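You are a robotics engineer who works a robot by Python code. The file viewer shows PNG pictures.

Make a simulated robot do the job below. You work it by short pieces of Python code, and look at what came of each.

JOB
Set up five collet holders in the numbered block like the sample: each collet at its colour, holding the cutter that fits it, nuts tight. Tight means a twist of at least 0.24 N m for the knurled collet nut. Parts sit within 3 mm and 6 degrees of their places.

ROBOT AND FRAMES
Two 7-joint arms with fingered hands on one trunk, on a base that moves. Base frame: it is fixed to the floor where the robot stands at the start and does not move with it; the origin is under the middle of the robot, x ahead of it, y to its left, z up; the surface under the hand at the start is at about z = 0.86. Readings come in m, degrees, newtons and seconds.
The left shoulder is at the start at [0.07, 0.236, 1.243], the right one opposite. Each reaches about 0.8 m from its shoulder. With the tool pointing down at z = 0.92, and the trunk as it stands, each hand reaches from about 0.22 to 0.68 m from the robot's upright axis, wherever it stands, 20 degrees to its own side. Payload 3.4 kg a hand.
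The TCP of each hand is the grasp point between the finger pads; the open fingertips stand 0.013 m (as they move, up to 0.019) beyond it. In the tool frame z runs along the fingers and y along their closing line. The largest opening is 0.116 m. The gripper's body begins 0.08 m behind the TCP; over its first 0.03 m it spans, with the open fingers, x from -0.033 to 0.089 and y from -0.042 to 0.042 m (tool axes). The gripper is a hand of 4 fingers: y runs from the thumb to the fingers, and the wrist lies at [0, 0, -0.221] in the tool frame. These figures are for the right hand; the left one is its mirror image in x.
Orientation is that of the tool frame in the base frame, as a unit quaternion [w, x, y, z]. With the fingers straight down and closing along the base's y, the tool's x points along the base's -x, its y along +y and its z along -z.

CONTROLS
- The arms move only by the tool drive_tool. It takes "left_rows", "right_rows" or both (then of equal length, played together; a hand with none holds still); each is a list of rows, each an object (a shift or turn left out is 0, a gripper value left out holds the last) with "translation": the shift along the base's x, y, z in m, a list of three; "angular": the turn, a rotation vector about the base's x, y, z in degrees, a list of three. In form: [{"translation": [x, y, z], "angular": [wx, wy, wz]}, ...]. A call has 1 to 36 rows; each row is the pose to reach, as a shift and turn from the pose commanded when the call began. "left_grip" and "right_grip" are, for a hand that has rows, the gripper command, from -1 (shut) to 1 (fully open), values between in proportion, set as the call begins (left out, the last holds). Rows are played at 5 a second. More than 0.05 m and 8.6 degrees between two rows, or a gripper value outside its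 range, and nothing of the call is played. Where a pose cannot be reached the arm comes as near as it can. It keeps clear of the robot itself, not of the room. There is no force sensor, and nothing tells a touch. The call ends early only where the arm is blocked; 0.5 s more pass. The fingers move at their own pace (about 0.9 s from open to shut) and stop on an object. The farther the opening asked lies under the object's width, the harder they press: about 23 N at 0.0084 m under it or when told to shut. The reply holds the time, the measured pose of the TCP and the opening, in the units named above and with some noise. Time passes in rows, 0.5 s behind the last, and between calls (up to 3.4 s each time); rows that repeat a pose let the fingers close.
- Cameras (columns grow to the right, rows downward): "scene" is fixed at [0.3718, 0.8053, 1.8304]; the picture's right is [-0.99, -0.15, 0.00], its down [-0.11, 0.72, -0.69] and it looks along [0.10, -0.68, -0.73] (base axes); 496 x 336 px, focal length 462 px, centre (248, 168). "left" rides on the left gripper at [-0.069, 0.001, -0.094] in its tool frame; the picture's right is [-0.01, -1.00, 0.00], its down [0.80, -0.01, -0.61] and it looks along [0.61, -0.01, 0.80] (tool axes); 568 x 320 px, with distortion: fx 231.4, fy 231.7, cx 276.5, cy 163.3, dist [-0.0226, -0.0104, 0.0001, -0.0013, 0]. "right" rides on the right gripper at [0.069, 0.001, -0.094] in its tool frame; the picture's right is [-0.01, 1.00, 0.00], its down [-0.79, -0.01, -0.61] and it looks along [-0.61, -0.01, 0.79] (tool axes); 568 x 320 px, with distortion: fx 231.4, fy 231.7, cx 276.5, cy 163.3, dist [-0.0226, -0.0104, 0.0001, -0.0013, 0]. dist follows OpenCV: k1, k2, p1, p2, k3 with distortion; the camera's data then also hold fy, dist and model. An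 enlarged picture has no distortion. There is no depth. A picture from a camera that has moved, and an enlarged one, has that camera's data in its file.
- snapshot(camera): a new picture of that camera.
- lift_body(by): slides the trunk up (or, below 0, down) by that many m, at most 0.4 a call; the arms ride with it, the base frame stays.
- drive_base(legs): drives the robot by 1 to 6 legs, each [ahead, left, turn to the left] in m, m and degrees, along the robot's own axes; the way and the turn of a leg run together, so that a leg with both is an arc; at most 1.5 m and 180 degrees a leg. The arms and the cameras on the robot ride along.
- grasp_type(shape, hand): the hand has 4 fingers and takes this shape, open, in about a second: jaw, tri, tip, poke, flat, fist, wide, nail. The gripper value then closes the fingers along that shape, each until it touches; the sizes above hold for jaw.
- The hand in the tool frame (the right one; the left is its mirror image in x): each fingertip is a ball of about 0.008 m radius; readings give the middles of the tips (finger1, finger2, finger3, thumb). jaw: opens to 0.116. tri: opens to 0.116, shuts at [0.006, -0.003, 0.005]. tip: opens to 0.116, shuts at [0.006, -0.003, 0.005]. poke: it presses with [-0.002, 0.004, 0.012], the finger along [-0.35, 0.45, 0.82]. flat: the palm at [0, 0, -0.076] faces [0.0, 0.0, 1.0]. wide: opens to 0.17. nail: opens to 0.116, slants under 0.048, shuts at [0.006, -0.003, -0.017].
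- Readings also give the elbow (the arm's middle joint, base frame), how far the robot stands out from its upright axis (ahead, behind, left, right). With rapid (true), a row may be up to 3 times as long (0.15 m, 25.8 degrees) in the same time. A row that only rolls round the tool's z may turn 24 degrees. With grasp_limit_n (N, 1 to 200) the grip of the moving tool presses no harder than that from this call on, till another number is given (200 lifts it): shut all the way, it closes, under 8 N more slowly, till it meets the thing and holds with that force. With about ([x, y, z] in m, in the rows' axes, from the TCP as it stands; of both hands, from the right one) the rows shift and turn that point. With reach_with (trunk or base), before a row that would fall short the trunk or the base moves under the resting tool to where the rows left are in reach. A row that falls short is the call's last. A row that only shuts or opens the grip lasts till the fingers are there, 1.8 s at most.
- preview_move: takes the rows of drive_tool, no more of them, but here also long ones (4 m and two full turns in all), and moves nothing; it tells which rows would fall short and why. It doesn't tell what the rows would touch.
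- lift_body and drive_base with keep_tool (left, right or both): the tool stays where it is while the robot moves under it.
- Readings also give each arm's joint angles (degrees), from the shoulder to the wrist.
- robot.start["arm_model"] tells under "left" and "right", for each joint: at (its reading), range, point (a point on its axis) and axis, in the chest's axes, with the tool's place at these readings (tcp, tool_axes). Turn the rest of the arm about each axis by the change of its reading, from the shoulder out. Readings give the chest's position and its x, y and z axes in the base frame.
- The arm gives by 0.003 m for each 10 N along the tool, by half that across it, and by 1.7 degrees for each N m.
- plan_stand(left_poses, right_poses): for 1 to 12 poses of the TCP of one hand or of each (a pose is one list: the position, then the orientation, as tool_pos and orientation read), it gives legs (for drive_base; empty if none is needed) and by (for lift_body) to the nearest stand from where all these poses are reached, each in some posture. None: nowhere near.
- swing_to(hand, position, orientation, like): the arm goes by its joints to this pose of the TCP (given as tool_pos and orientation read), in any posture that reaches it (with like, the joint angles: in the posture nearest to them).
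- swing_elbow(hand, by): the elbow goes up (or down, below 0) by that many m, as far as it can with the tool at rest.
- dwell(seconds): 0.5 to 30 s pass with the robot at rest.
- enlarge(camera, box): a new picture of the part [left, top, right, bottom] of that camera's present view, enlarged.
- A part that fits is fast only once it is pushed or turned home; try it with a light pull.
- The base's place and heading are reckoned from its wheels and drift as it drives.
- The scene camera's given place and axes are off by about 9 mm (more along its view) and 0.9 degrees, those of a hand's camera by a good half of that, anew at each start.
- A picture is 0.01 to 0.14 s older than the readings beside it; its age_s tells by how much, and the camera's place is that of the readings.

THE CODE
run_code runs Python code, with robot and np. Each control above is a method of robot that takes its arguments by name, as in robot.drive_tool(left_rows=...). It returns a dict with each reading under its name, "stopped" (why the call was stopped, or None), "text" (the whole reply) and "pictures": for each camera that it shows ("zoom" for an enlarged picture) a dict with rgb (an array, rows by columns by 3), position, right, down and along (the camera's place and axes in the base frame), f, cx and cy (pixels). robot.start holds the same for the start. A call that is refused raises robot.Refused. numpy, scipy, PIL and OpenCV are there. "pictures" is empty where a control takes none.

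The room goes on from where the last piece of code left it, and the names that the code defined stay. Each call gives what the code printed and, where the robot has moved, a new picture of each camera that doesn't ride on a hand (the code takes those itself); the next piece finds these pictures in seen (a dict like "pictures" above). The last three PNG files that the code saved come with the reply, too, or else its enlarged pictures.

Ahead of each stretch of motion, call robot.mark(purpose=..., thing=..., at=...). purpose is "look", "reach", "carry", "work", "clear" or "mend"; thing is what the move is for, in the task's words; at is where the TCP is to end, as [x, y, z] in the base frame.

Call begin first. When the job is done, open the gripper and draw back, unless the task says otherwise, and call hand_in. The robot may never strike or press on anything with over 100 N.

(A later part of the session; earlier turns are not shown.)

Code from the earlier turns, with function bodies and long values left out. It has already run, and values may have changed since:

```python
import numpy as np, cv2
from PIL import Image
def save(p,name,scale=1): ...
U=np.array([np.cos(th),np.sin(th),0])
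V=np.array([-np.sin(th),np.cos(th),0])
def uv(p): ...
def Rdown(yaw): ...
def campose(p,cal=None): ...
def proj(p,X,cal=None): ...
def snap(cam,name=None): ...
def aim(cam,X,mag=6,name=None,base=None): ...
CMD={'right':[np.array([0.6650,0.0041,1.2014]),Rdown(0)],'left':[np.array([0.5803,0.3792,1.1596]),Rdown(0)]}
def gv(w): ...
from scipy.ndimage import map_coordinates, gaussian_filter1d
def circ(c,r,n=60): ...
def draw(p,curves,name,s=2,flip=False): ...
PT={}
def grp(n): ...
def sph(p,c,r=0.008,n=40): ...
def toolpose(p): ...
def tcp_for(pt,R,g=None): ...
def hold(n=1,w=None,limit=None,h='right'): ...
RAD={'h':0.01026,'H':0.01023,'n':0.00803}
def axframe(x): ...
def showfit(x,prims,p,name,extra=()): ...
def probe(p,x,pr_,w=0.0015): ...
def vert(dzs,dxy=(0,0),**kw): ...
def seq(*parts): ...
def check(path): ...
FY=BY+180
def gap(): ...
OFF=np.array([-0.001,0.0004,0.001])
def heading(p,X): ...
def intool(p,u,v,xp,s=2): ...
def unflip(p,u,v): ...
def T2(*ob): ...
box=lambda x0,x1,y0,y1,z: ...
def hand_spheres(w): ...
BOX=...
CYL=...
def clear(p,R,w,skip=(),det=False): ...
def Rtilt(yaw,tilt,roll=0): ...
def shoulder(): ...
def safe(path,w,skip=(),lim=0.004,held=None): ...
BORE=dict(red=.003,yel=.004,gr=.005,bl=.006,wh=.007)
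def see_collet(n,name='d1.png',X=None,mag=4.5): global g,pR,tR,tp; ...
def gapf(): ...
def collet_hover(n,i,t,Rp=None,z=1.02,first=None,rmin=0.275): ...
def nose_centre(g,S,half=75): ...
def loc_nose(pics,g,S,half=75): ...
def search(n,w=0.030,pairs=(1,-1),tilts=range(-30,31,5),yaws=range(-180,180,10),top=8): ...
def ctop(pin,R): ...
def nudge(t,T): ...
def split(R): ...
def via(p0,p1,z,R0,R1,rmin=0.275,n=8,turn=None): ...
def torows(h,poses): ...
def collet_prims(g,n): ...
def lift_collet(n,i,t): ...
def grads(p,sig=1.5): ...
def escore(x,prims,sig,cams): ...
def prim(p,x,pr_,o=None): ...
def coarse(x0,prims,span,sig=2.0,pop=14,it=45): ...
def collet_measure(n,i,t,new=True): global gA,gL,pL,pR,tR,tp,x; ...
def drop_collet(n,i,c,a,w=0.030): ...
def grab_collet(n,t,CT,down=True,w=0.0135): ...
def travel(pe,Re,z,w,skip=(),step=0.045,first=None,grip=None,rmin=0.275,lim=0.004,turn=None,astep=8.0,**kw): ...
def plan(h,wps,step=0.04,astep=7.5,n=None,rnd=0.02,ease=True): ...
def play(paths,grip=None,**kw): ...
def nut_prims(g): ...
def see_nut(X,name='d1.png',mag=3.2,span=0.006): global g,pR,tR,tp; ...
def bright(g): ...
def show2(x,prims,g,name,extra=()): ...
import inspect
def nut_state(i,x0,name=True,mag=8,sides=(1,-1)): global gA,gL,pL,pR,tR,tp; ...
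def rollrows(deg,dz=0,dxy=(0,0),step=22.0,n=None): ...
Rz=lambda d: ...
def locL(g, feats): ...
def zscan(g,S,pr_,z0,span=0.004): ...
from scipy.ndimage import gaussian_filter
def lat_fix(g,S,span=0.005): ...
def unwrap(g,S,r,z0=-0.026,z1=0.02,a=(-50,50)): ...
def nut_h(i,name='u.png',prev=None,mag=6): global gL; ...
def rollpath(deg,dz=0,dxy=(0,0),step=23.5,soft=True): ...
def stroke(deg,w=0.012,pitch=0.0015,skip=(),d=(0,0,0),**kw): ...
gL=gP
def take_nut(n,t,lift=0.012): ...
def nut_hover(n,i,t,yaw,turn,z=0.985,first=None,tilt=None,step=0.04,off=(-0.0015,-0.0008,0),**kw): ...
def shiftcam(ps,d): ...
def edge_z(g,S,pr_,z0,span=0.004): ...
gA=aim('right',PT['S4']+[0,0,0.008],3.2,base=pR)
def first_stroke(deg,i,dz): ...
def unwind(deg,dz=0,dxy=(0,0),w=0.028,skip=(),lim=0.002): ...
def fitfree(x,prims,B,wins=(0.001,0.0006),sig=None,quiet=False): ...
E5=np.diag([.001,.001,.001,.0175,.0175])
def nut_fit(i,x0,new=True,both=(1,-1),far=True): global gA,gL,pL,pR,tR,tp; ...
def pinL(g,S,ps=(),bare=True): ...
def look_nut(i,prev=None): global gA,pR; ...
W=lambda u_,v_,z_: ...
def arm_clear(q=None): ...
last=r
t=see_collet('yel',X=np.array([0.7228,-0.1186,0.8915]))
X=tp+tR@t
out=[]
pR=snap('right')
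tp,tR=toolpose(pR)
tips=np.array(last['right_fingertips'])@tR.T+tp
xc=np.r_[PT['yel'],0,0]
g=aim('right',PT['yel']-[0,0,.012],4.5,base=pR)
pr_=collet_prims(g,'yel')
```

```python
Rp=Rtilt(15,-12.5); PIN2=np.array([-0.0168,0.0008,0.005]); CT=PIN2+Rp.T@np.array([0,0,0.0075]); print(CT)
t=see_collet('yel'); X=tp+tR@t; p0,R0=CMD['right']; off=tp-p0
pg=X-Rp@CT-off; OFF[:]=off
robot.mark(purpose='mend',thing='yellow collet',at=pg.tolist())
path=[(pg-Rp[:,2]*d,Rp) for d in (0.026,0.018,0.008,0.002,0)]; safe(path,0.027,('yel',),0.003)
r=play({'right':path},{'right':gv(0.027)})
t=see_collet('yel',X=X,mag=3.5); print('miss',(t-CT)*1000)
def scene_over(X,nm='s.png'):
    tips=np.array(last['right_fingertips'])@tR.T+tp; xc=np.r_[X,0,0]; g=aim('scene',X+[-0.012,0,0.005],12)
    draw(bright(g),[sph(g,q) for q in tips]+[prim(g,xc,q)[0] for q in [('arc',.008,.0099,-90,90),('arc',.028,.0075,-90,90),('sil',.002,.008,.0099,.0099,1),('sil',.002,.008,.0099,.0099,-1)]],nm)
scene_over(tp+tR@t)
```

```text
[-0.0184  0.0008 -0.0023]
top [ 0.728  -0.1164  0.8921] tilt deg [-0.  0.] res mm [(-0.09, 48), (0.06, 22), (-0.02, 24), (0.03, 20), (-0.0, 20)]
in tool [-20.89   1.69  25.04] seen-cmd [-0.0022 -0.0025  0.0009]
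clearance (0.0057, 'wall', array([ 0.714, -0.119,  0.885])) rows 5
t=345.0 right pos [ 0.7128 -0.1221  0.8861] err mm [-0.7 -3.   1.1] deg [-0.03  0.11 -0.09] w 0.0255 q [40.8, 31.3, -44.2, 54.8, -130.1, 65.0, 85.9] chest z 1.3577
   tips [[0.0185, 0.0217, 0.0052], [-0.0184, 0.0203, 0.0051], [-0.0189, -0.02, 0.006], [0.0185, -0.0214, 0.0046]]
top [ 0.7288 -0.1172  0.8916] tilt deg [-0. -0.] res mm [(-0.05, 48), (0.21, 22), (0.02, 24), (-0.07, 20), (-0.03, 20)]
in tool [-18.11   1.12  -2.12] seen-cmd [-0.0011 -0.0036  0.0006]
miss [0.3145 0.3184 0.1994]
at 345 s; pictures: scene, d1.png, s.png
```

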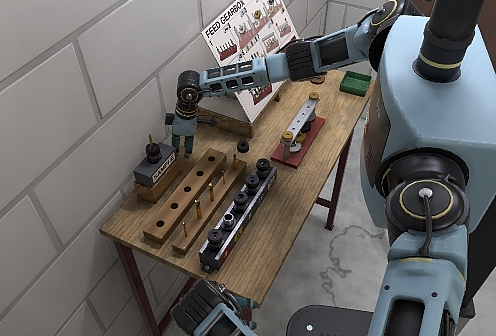

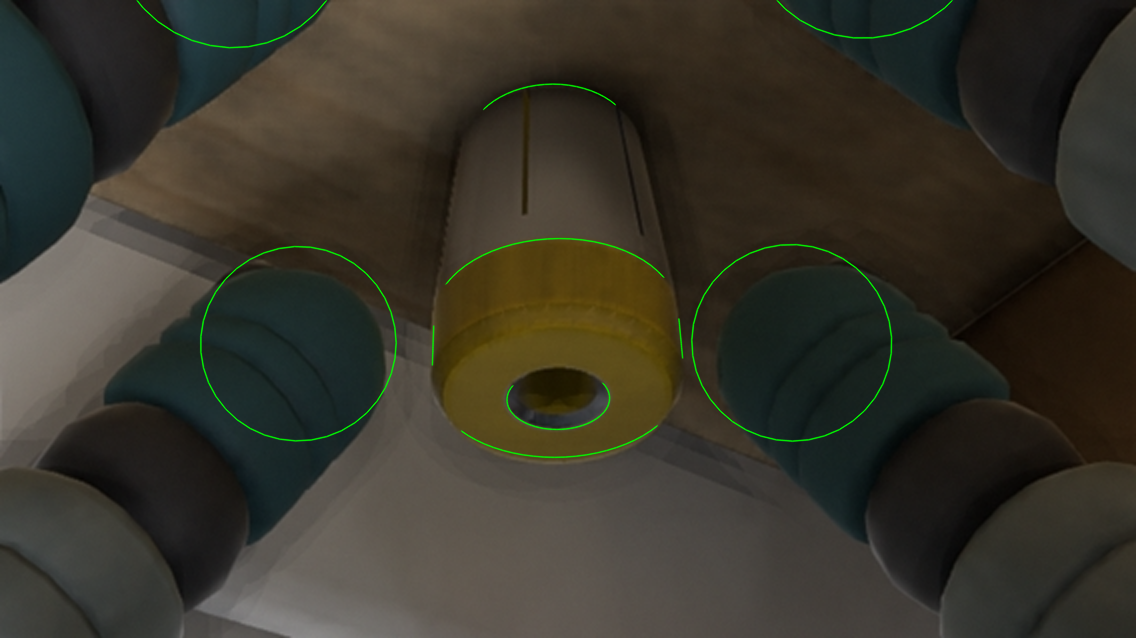

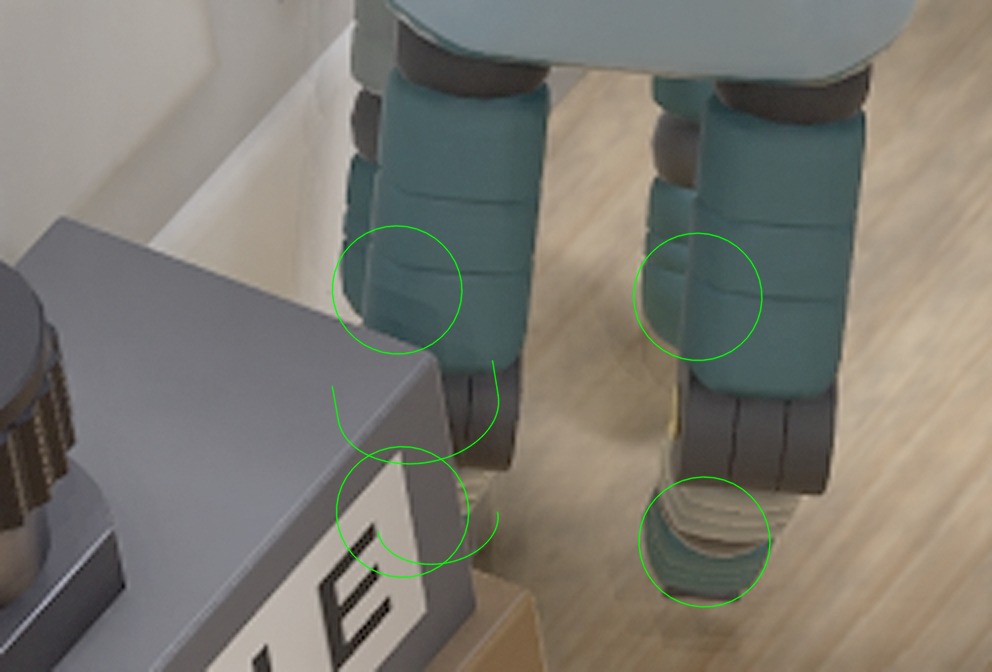

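```python
X=tp+tR@t; r=vert([-0.0015]); r=hold(2,w=0.0135); print(gapf(),gap())
t=see_collet('yel',X=X,mag=3.5); print('moved',(tp+tR@t-X)*1000)
```

```text
t=345.6 right pos [ 0.713  -0.1218  0.8853] err mm [-0.5 -2.7  1.8] deg [-0.03  0.11 -0.09] w 0.0255 q [40.8, 31.1, -44.3, 54.4, -130.1, 64.9, 85.8] chest z 1.3577
   tips [[0.0185, 0.0217, 0.0052], [-0.0184, 0.0203, 0.0051], [-0.0189, -0.02, 0.006], [0.0185, -0.0214, 0.0046]]
t=346.8 right pos [ 0.7131 -0.1217  0.8853] err mm [-0.4 -2.6  1.8] deg [-0.14  0.09 -0.1 ] w 0.0136 q [40.8, 31.1, -44.3, 54.4, -130.2, 64.9, 85.8] chest z 1.3577
   tips [[0.0184, 0.0148, 0.0048], [-0.0189, 0.0158, 0.005], [-0.0194, -0.0171, 0.0045], [0.0196, -0.0152, 0.0057]]
16.9 14.0
top [ 0.7297 -0.1171  0.8893] tilt deg [-0. -0.] res mm [(-0.04, 48), (0.22, 22), (0.05, 24), (-0.04, 20), (-0.05, 20)]
in tool [-17.97   0.69  -2.86] seen-cmd [-0.0001 -0.003  -0.0009]
moved [ 0.8094  0.1239 -2.272 ]
at 347 s; pictures: scene, d1.png
```

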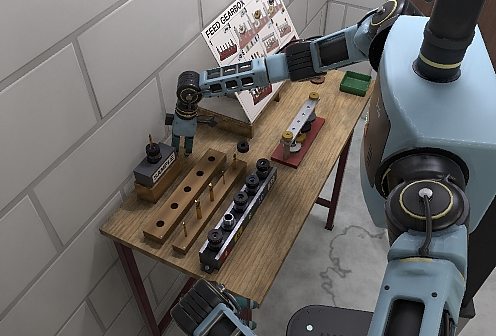

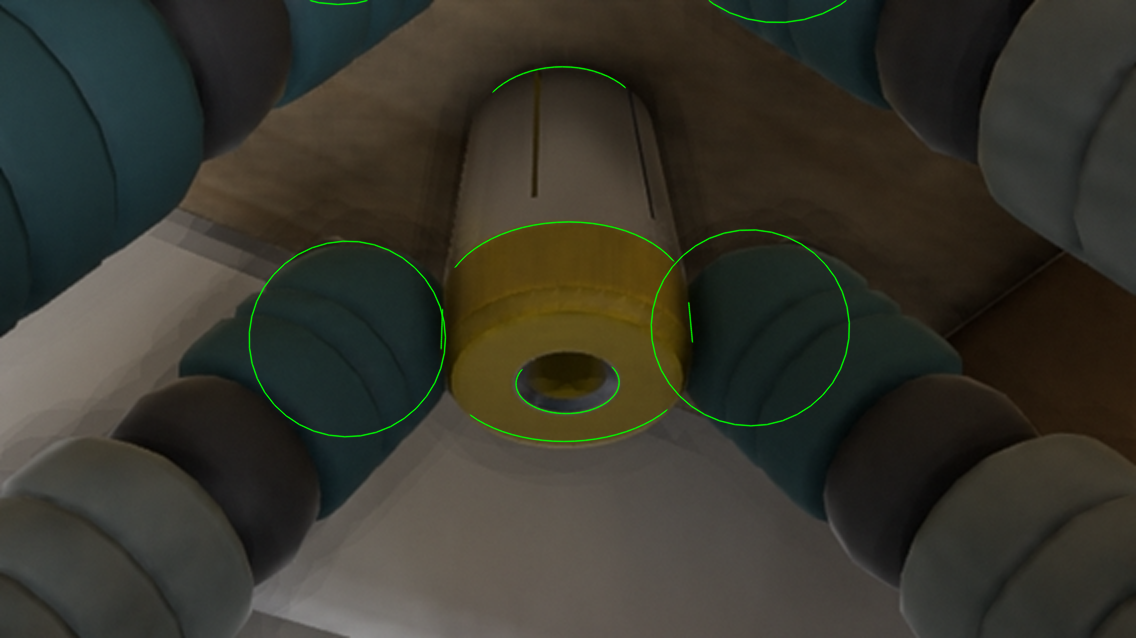

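```python
t=lift_collet('yel',2,t)
```

```text
t=348.1 right pos [ 0.7112 -0.1204  0.9091] err mm [-2.3 -1.3  1.6] deg [-0.14  0.09 -0.1 ] w 0.013 q [40.8, 33.7, -43.8, 60.3, -129.8, 68.5, 88.3] chest z 1.3577
   tips [[0.0184, 0.0148, 0.0048], [-0.0189, 0.0158, 0.005], [-0.0196, -0.0161, 0.0058], [0.0196, -0.0152, 0.0057]]
far 15.9 near 14.0
top [ 0.7289 -0.1171  0.9125] tilt deg [-0. -0.] res mm [(-0.01, 48), (0.24, 22), (0.07, 24), (-0.12, 20), (-0.07, 20)]
in tool [-18.07   0.78  -2.12] seen-cmd [-0.0011 -0.0032 -0.001 ]
at 348 s; pictures: scene, d1.png
```

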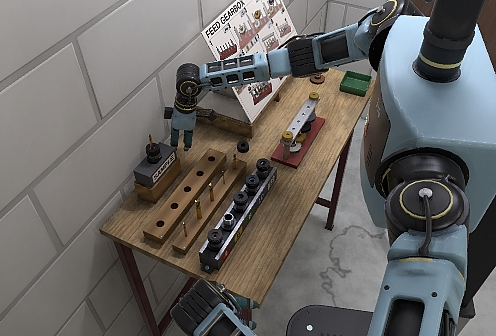

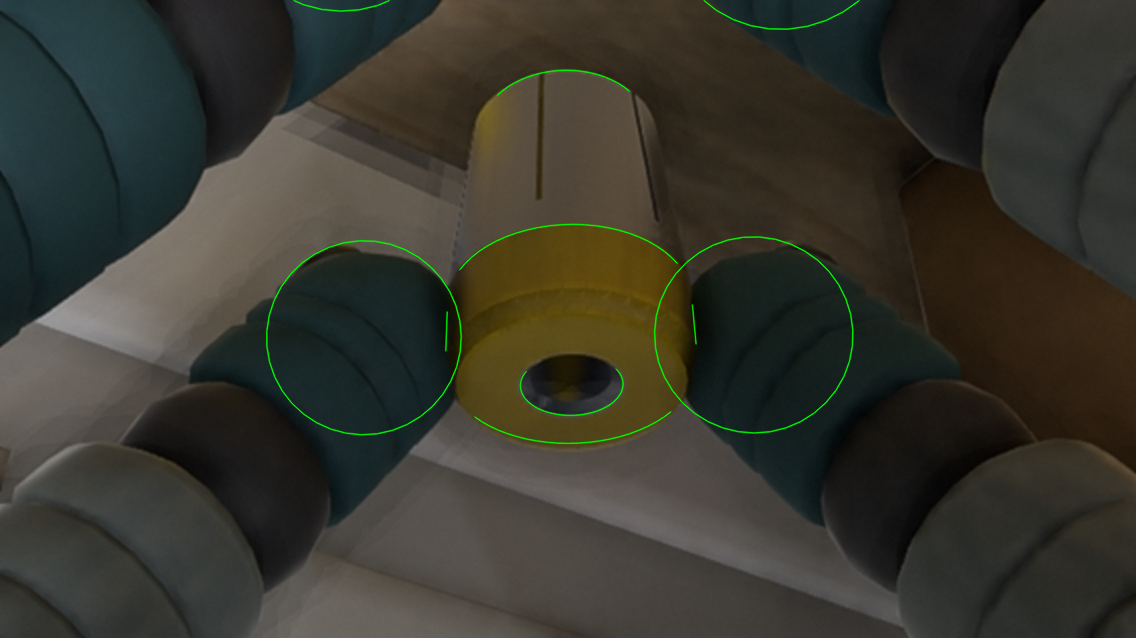

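```python
CYL.pop('yel',None); OFF[:]=[-0.0012,-0.003,0]
p0,R0=CMD['right']; Rp=Rtilt(158,-12.5); offS=np.array([-0.002,-0.002,0.0005]); ph=PT['S2']+[0,0,0.036]-Rp@t-offS
pa=p0-U*0.04-V*0.012+[0,0,0.075]
vs=via(pa,ph,0.995,R0,Rp,turn=143)
path=seq(([(p0+[0,0,0.015]-U*0.003-V*0.002,None)],dict(step=0.015,ease=False)),([(pa,None)]+vs+[(ph,Rp)],dict(step=0.035,rnd=0.025,astep=8.2)))
safe(path,0.016,('table','S2')); check(path)
robot.mark(purpose='carry',thing='yellow collet',at=(ph-[0,0,0.023]).tolist())
r=play({'right':path}); OFF[:]=offS
c,a=collet_measure('yel',2,t)
```

```text
clearance (0.0065, 'wall', array([ 0.713, -0.119,  0.911])) rows 25
t=353.7 right pos [0.5388 0.1379 0.9672] err mm [-0.9 -0.4 -0.1] deg [-0.11 -0.08 -0.02] w 0.0129 q [49.3, 23.4, -69.2, 89.5, -114.5, 93.2, -8.8] chest z 1.3591
   tips [[0.0184, 0.0148, 0.0048], [-0.0191, 0.0148, 0.0047], [-0.019, -0.0154, 0.0052], [0.0196, -0.0152, 0.0057]]
nose shift [-0.75  0.9   0.  ]
loc left [-0. -0.  0.] [0.97 0.03 0.2 ] res [0. 0.]
top [0.5234 0.1457 0.973 ] tilt deg [2.98 2.11] res mm [(0.07, 48), (0.05, 16), (0.05, 20), (0.35, 13), (-0.1, 15), (-0.28, 14), (0.44, 14)]
bottom-rim mm [0.47 2.65 7.28] top in tool [-17.1   0.2  -2.3] seen-cmd [-0.0012  0.0016 -0.0002]
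at 354 s; pictures: scene, d1.png, d2.png
```

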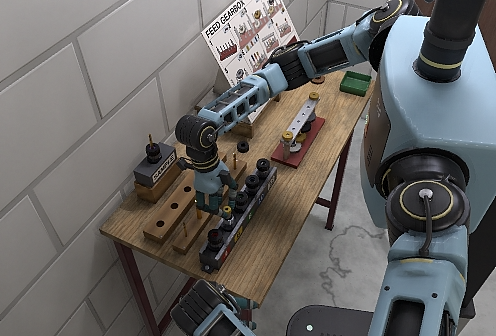

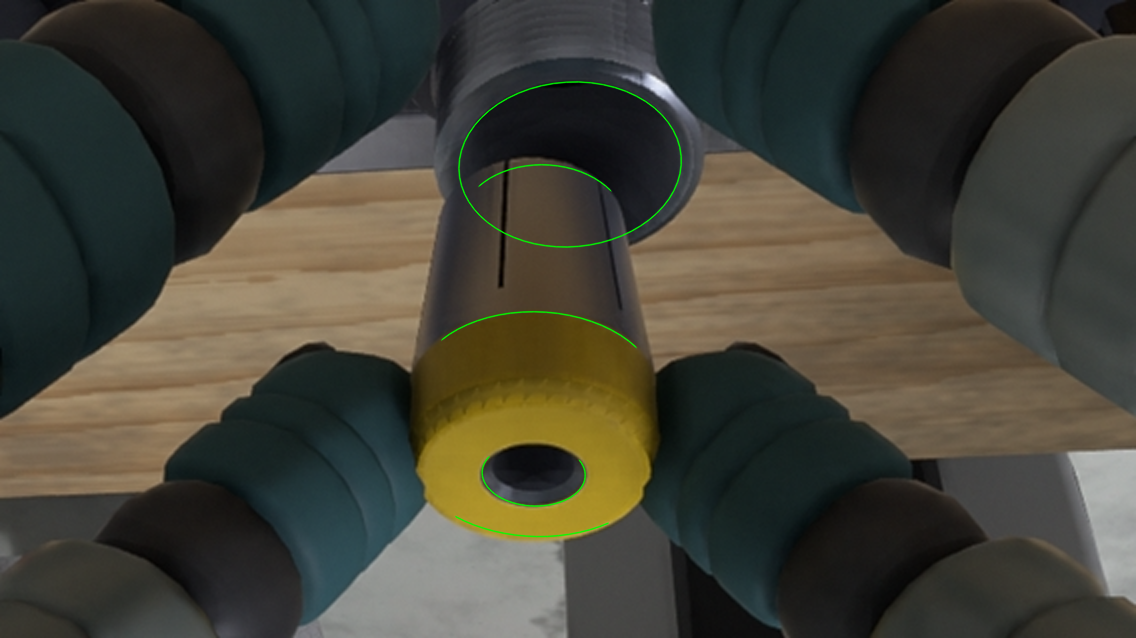

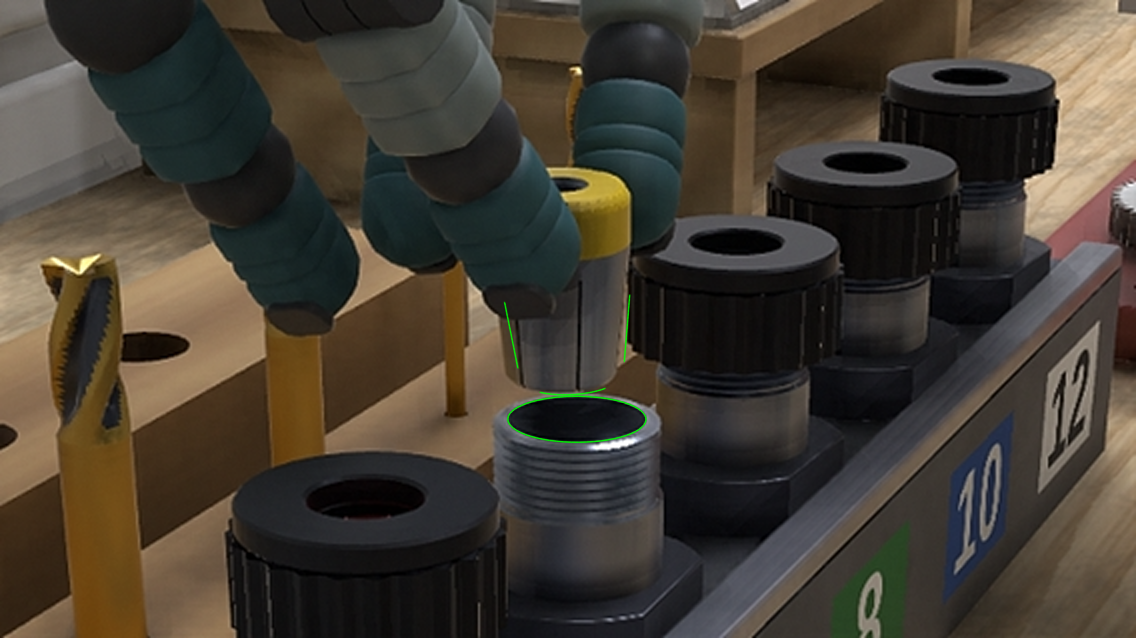

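```python
n='yel'; S=PT['S2']
pr_=[(gA,('arc',0,BORE[n],60,300)),(gA,('arc',0.0012,.0099,140,220)),(gA,('arc',.008,.0101,-50,50)),(gA,('arc',.028,.0077,-50,50)),(gL,('sil',.021,.026,.0086,.0080,1)),(gL,('sil',.021,.026,.0086,.0080,-1)),(gL,('sil',.003,.007,.0101,.0101,1)),(gL,('arc',.028,.0075,-40,40))]
x0=np.r_[S+[0.0008,0.003,0.0345],-0.04,0.02]
x=coarse(x0,pr_,[.0015,.0015,.0015,.05,.05]); x=fitfree(x,pr_,E5,wins=(.0008,.0005,.0004),sig=np.array([2,2,2,3,3])); c,a=axframe(x)
print('bottom-rim',((c-a*0.028-S)*1000).round(2),'top',(c-S)*1000,'tilt',np.degrees(x[3:]),'in tool',tR.T@(c-tp)*1000)
showfit(x,pr_,gA,'d1.png',[circ(S,RAD['H'])]); showfit(x,pr_,gL,'d2.png',[circ(S,RAD['H'])])
```

```text
k [ 0.    0.14 -0.18  0.36 -0.19] res [(0.02, 48), (0.19, 16), (-0.02, 20), (0.03, 17), (0.23, 20), (0.13, 20), (-0.01, 20), (0.03, 13)]
bottom-rim [1.95 3.34 7.66] top [ 2.2788  3.5746 35.6556] tilt [0.683 0.478] in tool [-16.8448   0.209   -2.7778]
at 354 s; pictures: d1.png, d2.png
```

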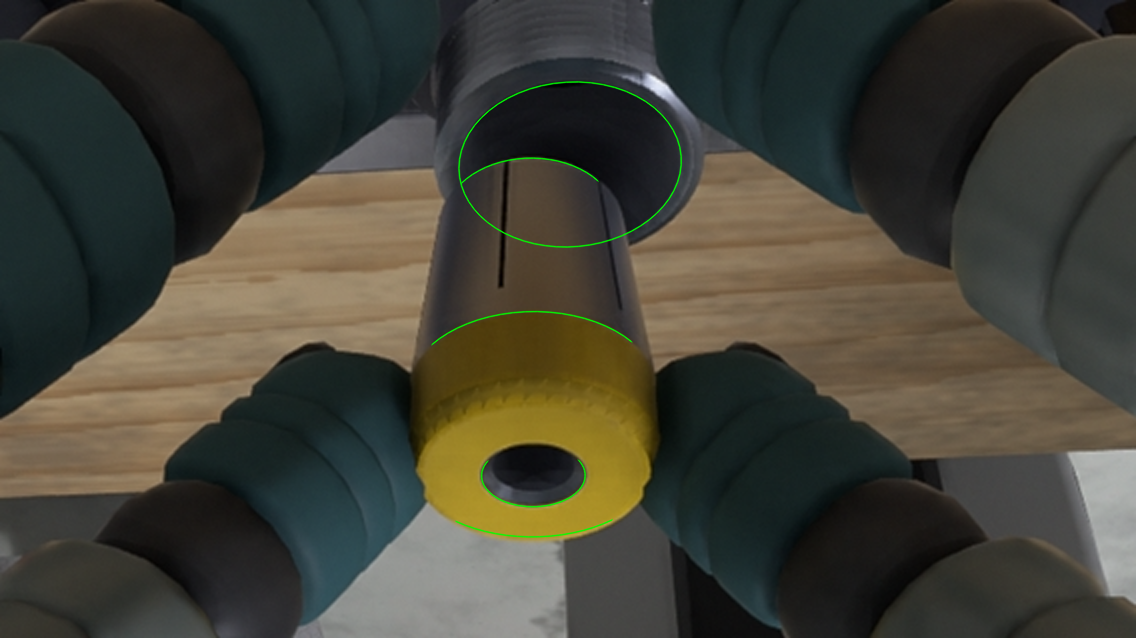

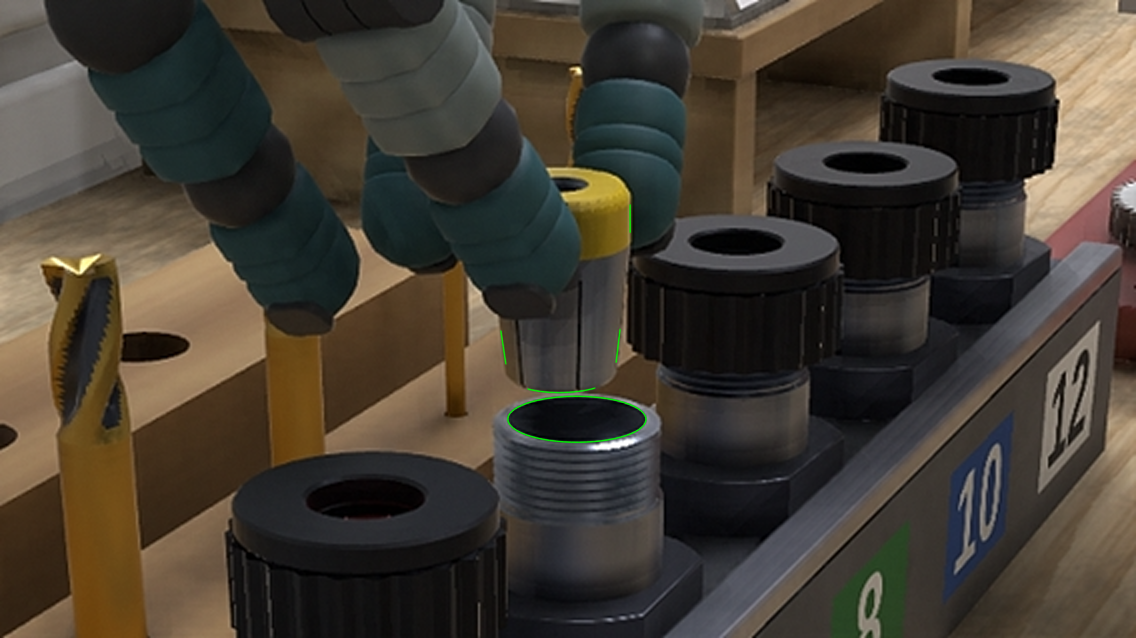

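```python
src=inspect.getsource(drop_collet).replace('(3,9,13,15)','(3,8,11.5,13)').replace('pre=(0.003,) if','pre=(0.0055,0.003) if').replace('w=0.030','w=0.027'); exec(src)
drop_collet('yel',2,c,a)
```

```text
t=355.4 right pos [0.5362 0.1342 0.9485] err mm [-1.6 -0.8  1.9] deg [-0.11 -0.08 -0.02] w 0.0133 q [47.9, 23.7, -70.2, 87.9, -115.7, 90.8, -10.1] chest z 1.3591
   tips [[0.0184, 0.0148, 0.0048], [-0.0191, 0.0148, 0.0047], [-0.019, -0.0154, 0.0052], [0.0196, -0.0152, 0.0057]]
t=356.6 right pos [0.5363 0.1341 0.9486] err mm [-1.5 -0.9  2. ] deg [-0.11 -0.08 -0.02] w 0.026 q [47.9, 23.7, -70.2, 87.9, -115.7, 90.8, -10.1] chest z 1.3591
   tips [[0.0197, 0.0223, 0.0052], [-0.0191, 0.0182, 0.0038], [-0.0197, -0.0182, 0.0028], [0.0191, -0.0224, 0.0054]]
at 357 s; pictures: scene, d3.png, d1.png
```

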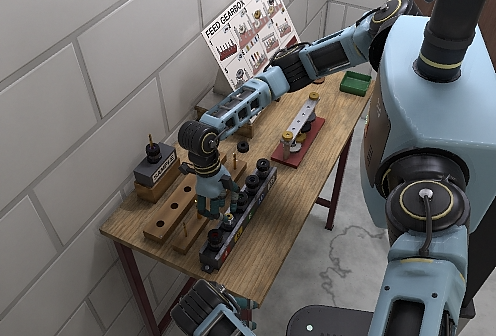

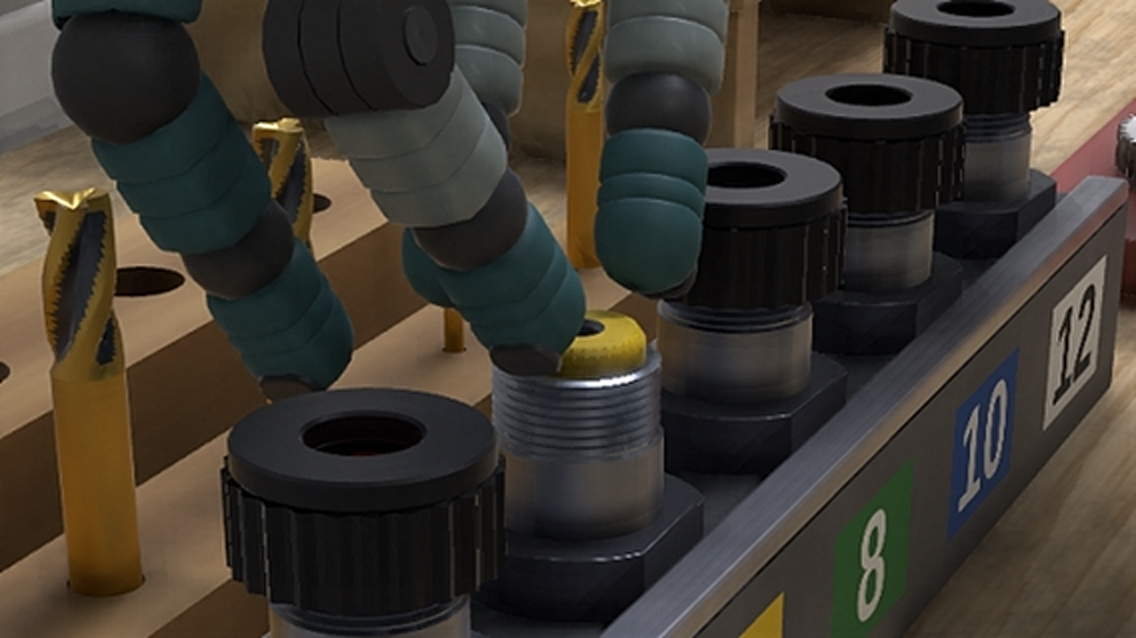

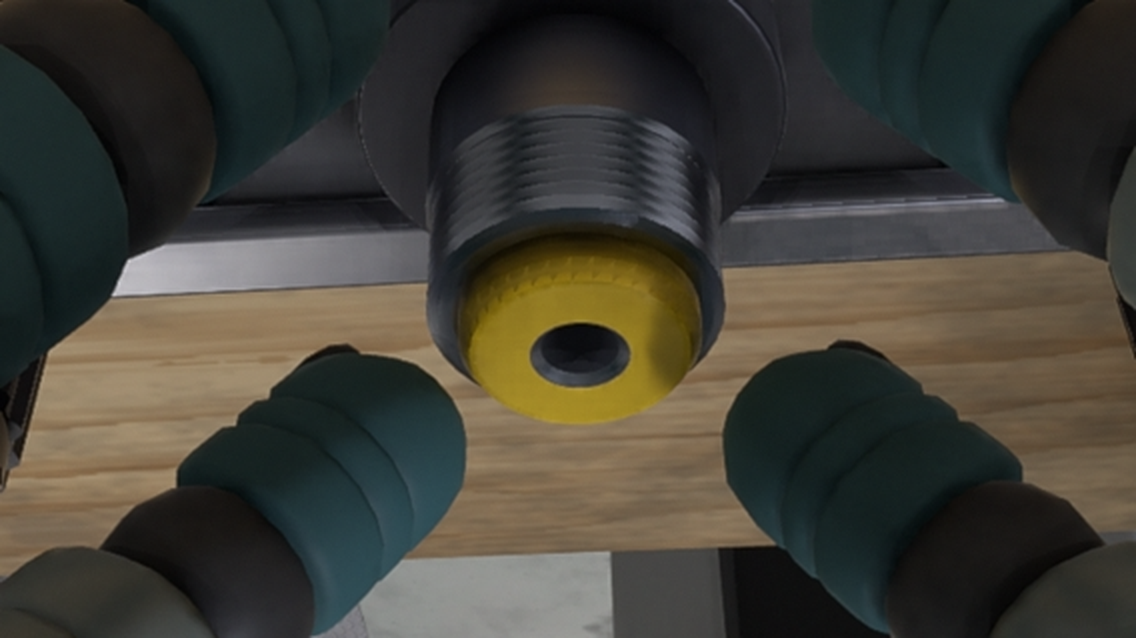

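```python
CD={'c4':.004,'c6':.006,'c8':.008,'c10':.010,'c12':.012}; CL={'c4':.070,'c6':.074,'c8':.078,'c10':.082,'c12':.086}
sc=snap('scene'); pL=snap('left'); ims=[]
for cam,b in (('scene',sc),('left',pL)):
    row=[]
    for n in ('c6','c12','c10','c4','c8'):
        g=aim(cam,PT[n]-[0,0,0.028],6 if cam=='scene' else 4.5,base=b); xc=np.r_[PT[n],0,0]; r_=CD[n]/2
        draw(bright(g),[prim(g,xc,('sil',0,PT[n][2]-0.884,r_,r_,s))[0] for s in (1,-1)],'t.png',s=2,flip=cam=='left'); im=np.array(Image.open('t.png')); W_=im.shape[1]
        row.append(cv2.resize(im[:,W_//2-130:W_//2+130],(260,640)))
    ims.append(np.concatenate(row,1))
Image.fromarray(ims[0]).save('s.png'); Image.fromarray(ims[1]).save('gl.png'); print(campose(pL)[0])
```

```text
[0.4802 0.5245 1.0715]
at 357 s; pictures: t.png, s.png, gl.png
```

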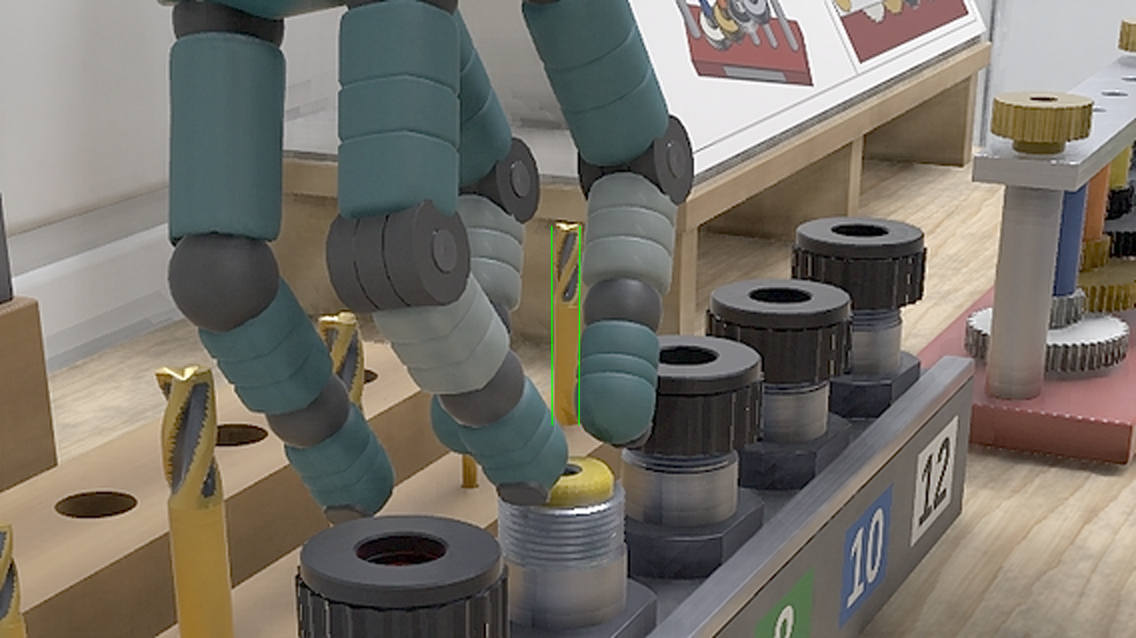

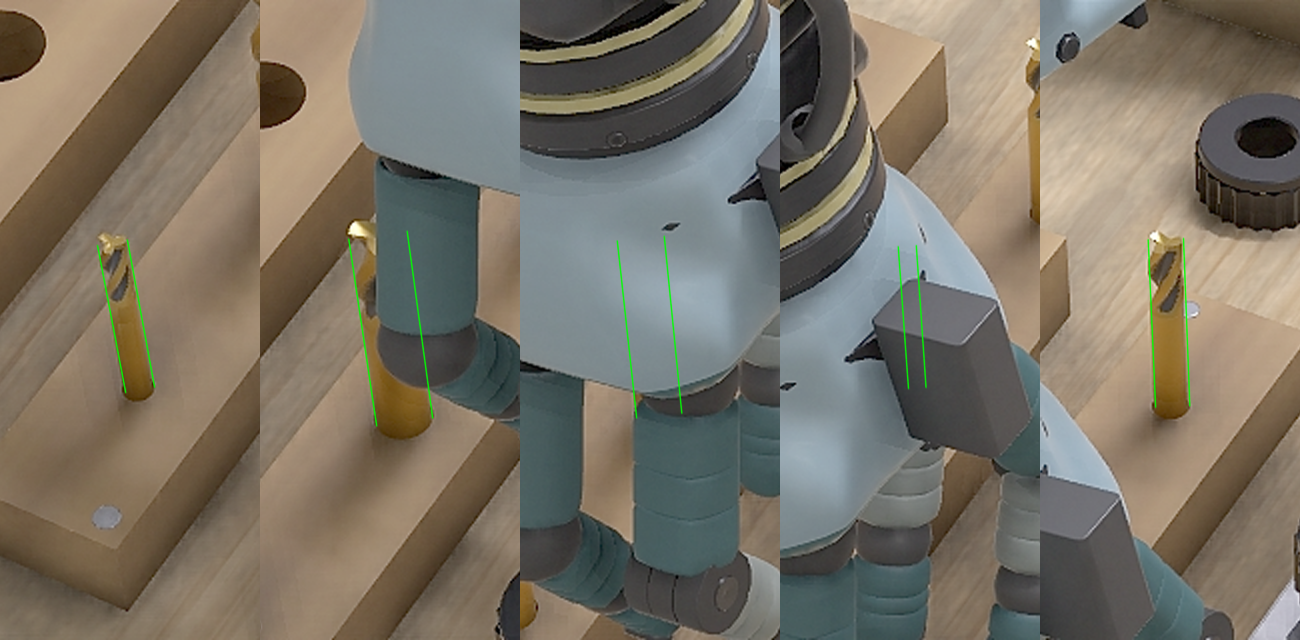

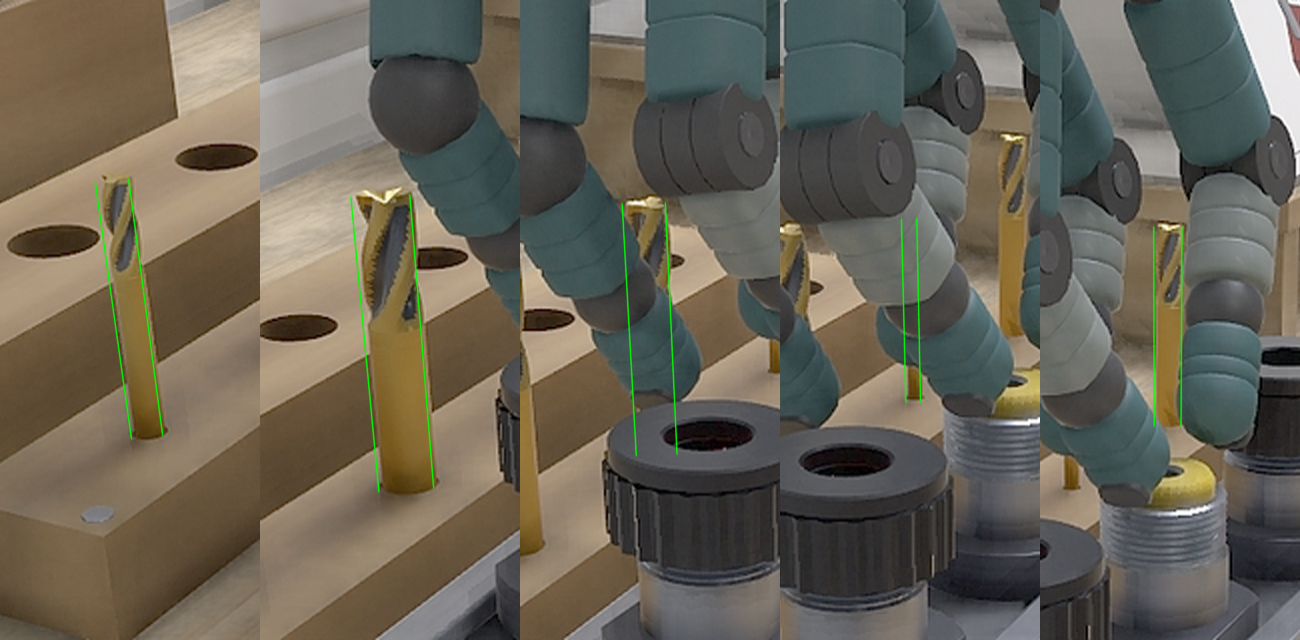

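```python
PINC=np.array([-0.019,0.0006,0.005]); HP=0.0505
def pinch_pt(n): return PT[n]-[0,0,CL[n]-HP]
for n in CD: print(n,clear(tcp_for(pinch_pt(n),Rdown(FY),PINC)+OFF,Rdown(FY),CD[n]+0.012,(n,),True))
def reach_cutter(n,w0,z=0.978,first=(0.012,0.012),skip=(),above=0.010,turn=None,yaw=FY,**kw):
    OFF[:]=[-0.0015,-0.001,0.0005]; Rp=Rdown(yaw); pg=tcp_for(pinch_pt(n),Rp,PINC); w=CD[n]+0.012
    robot.mark(purpose='reach',thing='%d mm cutter'%round(CD[n]*1000),at=pg.tolist())
    p0,R0=CMD['right']; zt=PT[n][2]+0.022
    parts=[([(p0+[0,0,first[0]],None)],dict(step=first[1],ease=False))]
    up_=[([p0[0],p0[1],z],None)] if z>p0[2]+first[0]+0.002 else []
    parts.append((up_+via(p0,pg,z,R0,Rp,turn=turn)+[(np.r_[pg[:2],min(zt,z-0.004)],Rp)],dict(step=0.035,rnd=0.015,astep=8.2,ease=False)))
    parts.append(([(pg+[0,0,above],Rp)],dict(step=0.016)))
    path=seq(*parts); safe(path,max(w,w0),('table',n)+skip,**kw); print('own',min(clear(p+OFF,R,w,[k for k in list(BOX)+list(CYL) if k!=n]) for p,R in path))
    return play({'right':path},{'right':gv(w)})
r=reach_cutter('c12',0.027,skip=('S2',))
```

```text
c4 [('c10', 9.3), ('c8', 13.6), ('crack', 22.6)]
c6 [('c12', 4.9), ('crack', 22.0), ('hrack', 24.4)]
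c8 [('c4', 17.7), ('crack', 22.8), ('hrack', 25.1)]
c10 [('c12', 5.1), ('c4', 18.3), ('crack', 22.9)]
c12 [('c10', 9.3), ('c6', 12.9), ('crack', 22.9)]
clearance (0.0114, 'S3', array([0.538, 0.135, 0.95 ])) rows 12
own 0.005399999999999993
t=359.3 right pos [0.6219 0.1074 0.9306] err mm [-0.4 -3.3  1.2] deg [-0.24 -0.08 -0.07] w 0.023 q [52.3, 20.1, -72.4, 75.4, -124.9, 83.9, -19.6] chest z 1.3589
   tips [[0.0199, 0.0202, 0.0049], [-0.0191, 0.0191, 0.0042], [-0.0195, -0.0201, 0.0052], [0.0189, -0.0202, 0.005]]
at 359 s; pictures: scene
```

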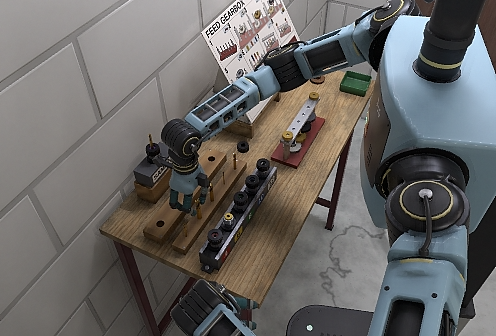

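```python
def silscan(g,x0,r,d0,d1,span=0.004,tl=0.0):
    """lateral offset (m, along e) of a cylinder's two silhouettes, by colour gradient"""
    c,a=axframe(x0); o=campose(g)[0]; e=np.cross(a,c-o); e/=np.linalg.norm(e)
    im=g['rgb'].astype(np.float32); yl=(im[...,0]-im[...,2])/(im.sum(2)+30)*400
    G=np.hypot(gaussian_filter(yl,0.9,order=(0,1)),gaussian_filter(yl,0.9,order=(1,0)))+0.5*np.hypot(gaussian_filter(im.mean(2),0.9,order=(0,1)),gaussian_filter(im.mean(2),0.9,order=(1,0)))
    best=(-1,0,0); P=[prim(g,x0,('sil',d0,d1,r,r,s))[0] for s in (1,-1)]; h=np.linspace(1,-1,20)[:,None]*(d1-d0)/2
    for k in (np.arange(-tl,tl+1e-9,0.005) if tl else [0]):
        for d in np.arange(-span,span,0.0001):
            v=[np.mean(np.sqrt(map_coordinates(G,proj(g,X+e*(d+h*k))[:,::-1].T,order=1))) for X in P]
            if v[0]*v[1]>best[0]: best=(v[0]*v[1],d,k)
    return best[1],best[2],e
def see_cutter(n,x0,dR,dL,magR=3.2,magL=7,names=('ga.png','gl.png'),tl=0.02,aimR=None):
    """x0: top point and tilt; dR,dL: depth ranges of shank seen in right/left"""
    global pR,pL,gA,gL,tp,tR,tips
    pR=snap('right'); pL=snap('left'); tp,tR=toolpose(pR); c,a=axframe(x0); r_=CD[n]/2
    pin=tp+tR@PINC; tips=np.array(last['right_fingertips'])@tR.T+tp
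    gA=aim('right',pin-[0,0,0.012] if aimR is None else aimR,magR,base=pR); gL=aim('left',pin-[0,0,0.008],magL,base=pL)
    A=[];b=[]
    for g,dd in ((gA,dR),(gL,dL)):
        d,k,e=silscan(g,x0,r_,*dd,tl=tl); m=(dd[0]+dd[1])/2; print(g['cam'],'offset',round(d*1000,2),'slope deg',round(np.degrees(k),1))
        A.append(e[:2]); b.append([d+k*m,k])
    s=np.linalg.solve(np.array(A),np.array(b)); x=np.array(x0,float); x[:2]+=s[:,0]; x[3:]+=s[:,1]
    pr_=[(g,('sil',*dd,r_,r_,s_)) for g,dd in ((gA,dR),(gL,dL)) for s_ in (1,-1)]
    x=fitfree(x,pr_,E5[[0,1,3,4]],wins=(0.0005,),sig=np.array([1,1,.7,.7])); c,a=axframe(x)
    q=c-a*((c-pin)@a); print('axis at pinch, in tool',(tR.T@(q-tp)*1000).round(2),'depth',round((c-pin)@a*1000,1),'tilt',np.degrees(x[3:]).round(1),'seen-cmd',((tp-CMD['right'][0])*1000).round(1))
    far=[i for i in range(4) if last['right_fingertips'][i][0]<0]
    for g,nm in zip((gA,gL),names):
        show2(x,pr_,g,nm,[sph(g,tips[i]) for i in far]+[prim(g,x,('arc',0,r_,0,360))[0],prim(g,x,('arc',c[2]-0.884,r_,-90,90))[0]])
    return x,tR.T@(q-tp)
x,t=see_cutter('c12',np.r_[PT['c12'],0,0],(0.034,0.062),(0.046,0.064))
```

```text
right offset 0.8 slope deg -0.3
left offset -1.0 slope deg -1.1
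k [0.36 0.07 0.16 0.11] res [(-0.11, 20), (-0.12, 20), (-0.03, 20), (-0.06, 20)]
axis at pinch, in tool [-19.66   0.46   5.02] depth 24.3 tilt [-1.2  0.8] seen-cmd [-2.3 -1.6  1.8]
at 359 s; pictures: ga.png, gl.png
```

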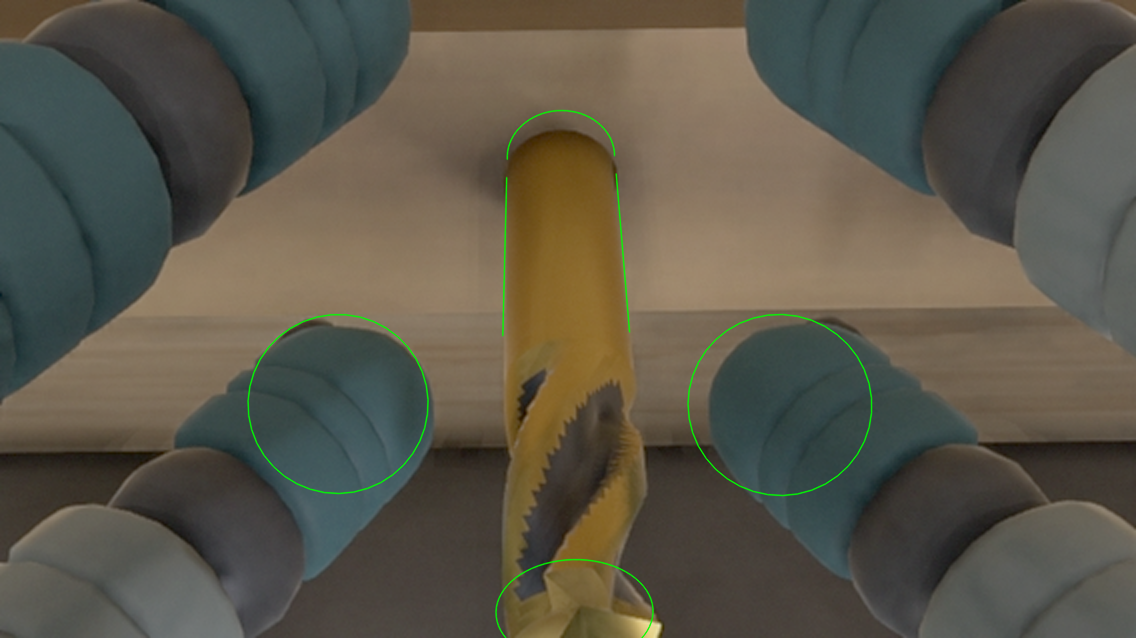

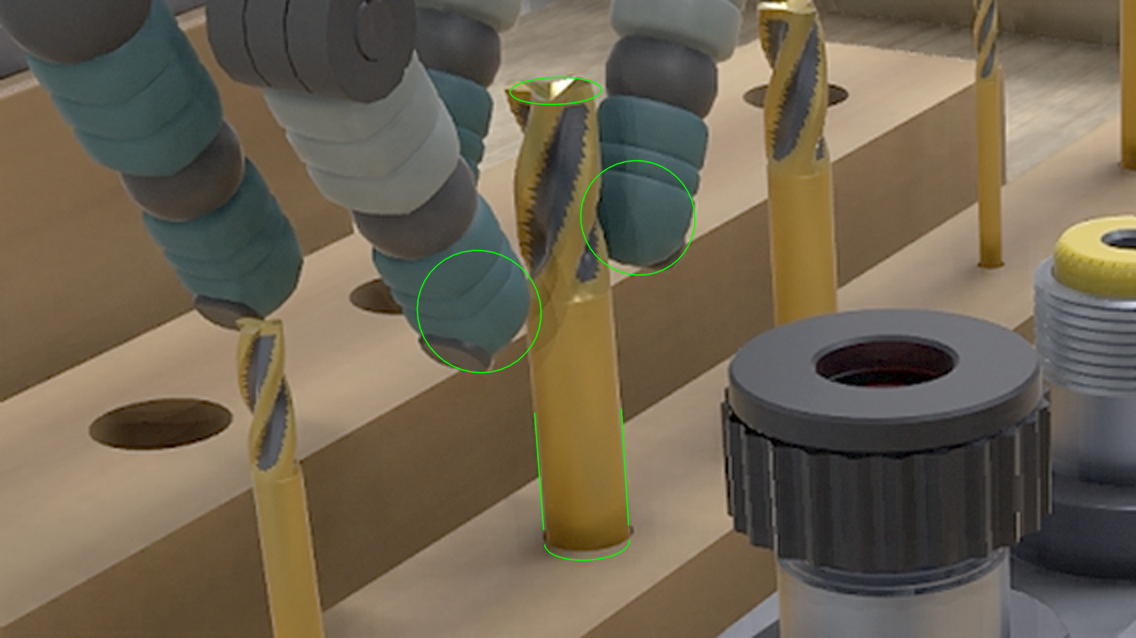

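```python
def shift_tool(dx,dy,dz,n=2):
    p0,R0=CMD['right']; d=R0@np.array([dx,dy,0])/1000; d[2]=dz/1000
    fr=[0.55,1.0] if n==2 else np.linspace(0,1,n+1)[1:]
    return play({'right':[(p0+np.array([d[0],d[1],d[2]*f]),R0) for f in fr]})
r=shift_tool(-0.95,-0.35,-11)
x,t=see_cutter('c12',x,(0.038,0.062),(0.054,0.064),tl=0)
```

```text
t=360.2 right pos [0.6213 0.1081 0.9197] err mm [-0.2 -3.2  1.3] deg [-0.24 -0.08 -0.07] w 0.023 q [51.6, 19.5, -72.9, 73.8, -125.4, 82.3, -20.0] chest z 1.3589
   tips [[0.0199, 0.0202, 0.0049], [-0.0191, 0.0191, 0.0042], [-0.0195, -0.0201, 0.0052], [0.0189, -0.0202, 0.005]]
right offset 1.7 slope deg 0.0
left offset -0.0 slope deg 0.0
k [0.2  0.18 0.13 0.19] res [(-0.17, 20), (-0.17, 20), (-0.08, 20), (-0.13, 20)]
axis at pinch, in tool [-18.09   0.52   4.98] depth 36.4 tilt [-1.1  1. ] seen-cmd [-2.  -3.7  0.6]
at 360 s; pictures: scene, ga.png, gl.png
```

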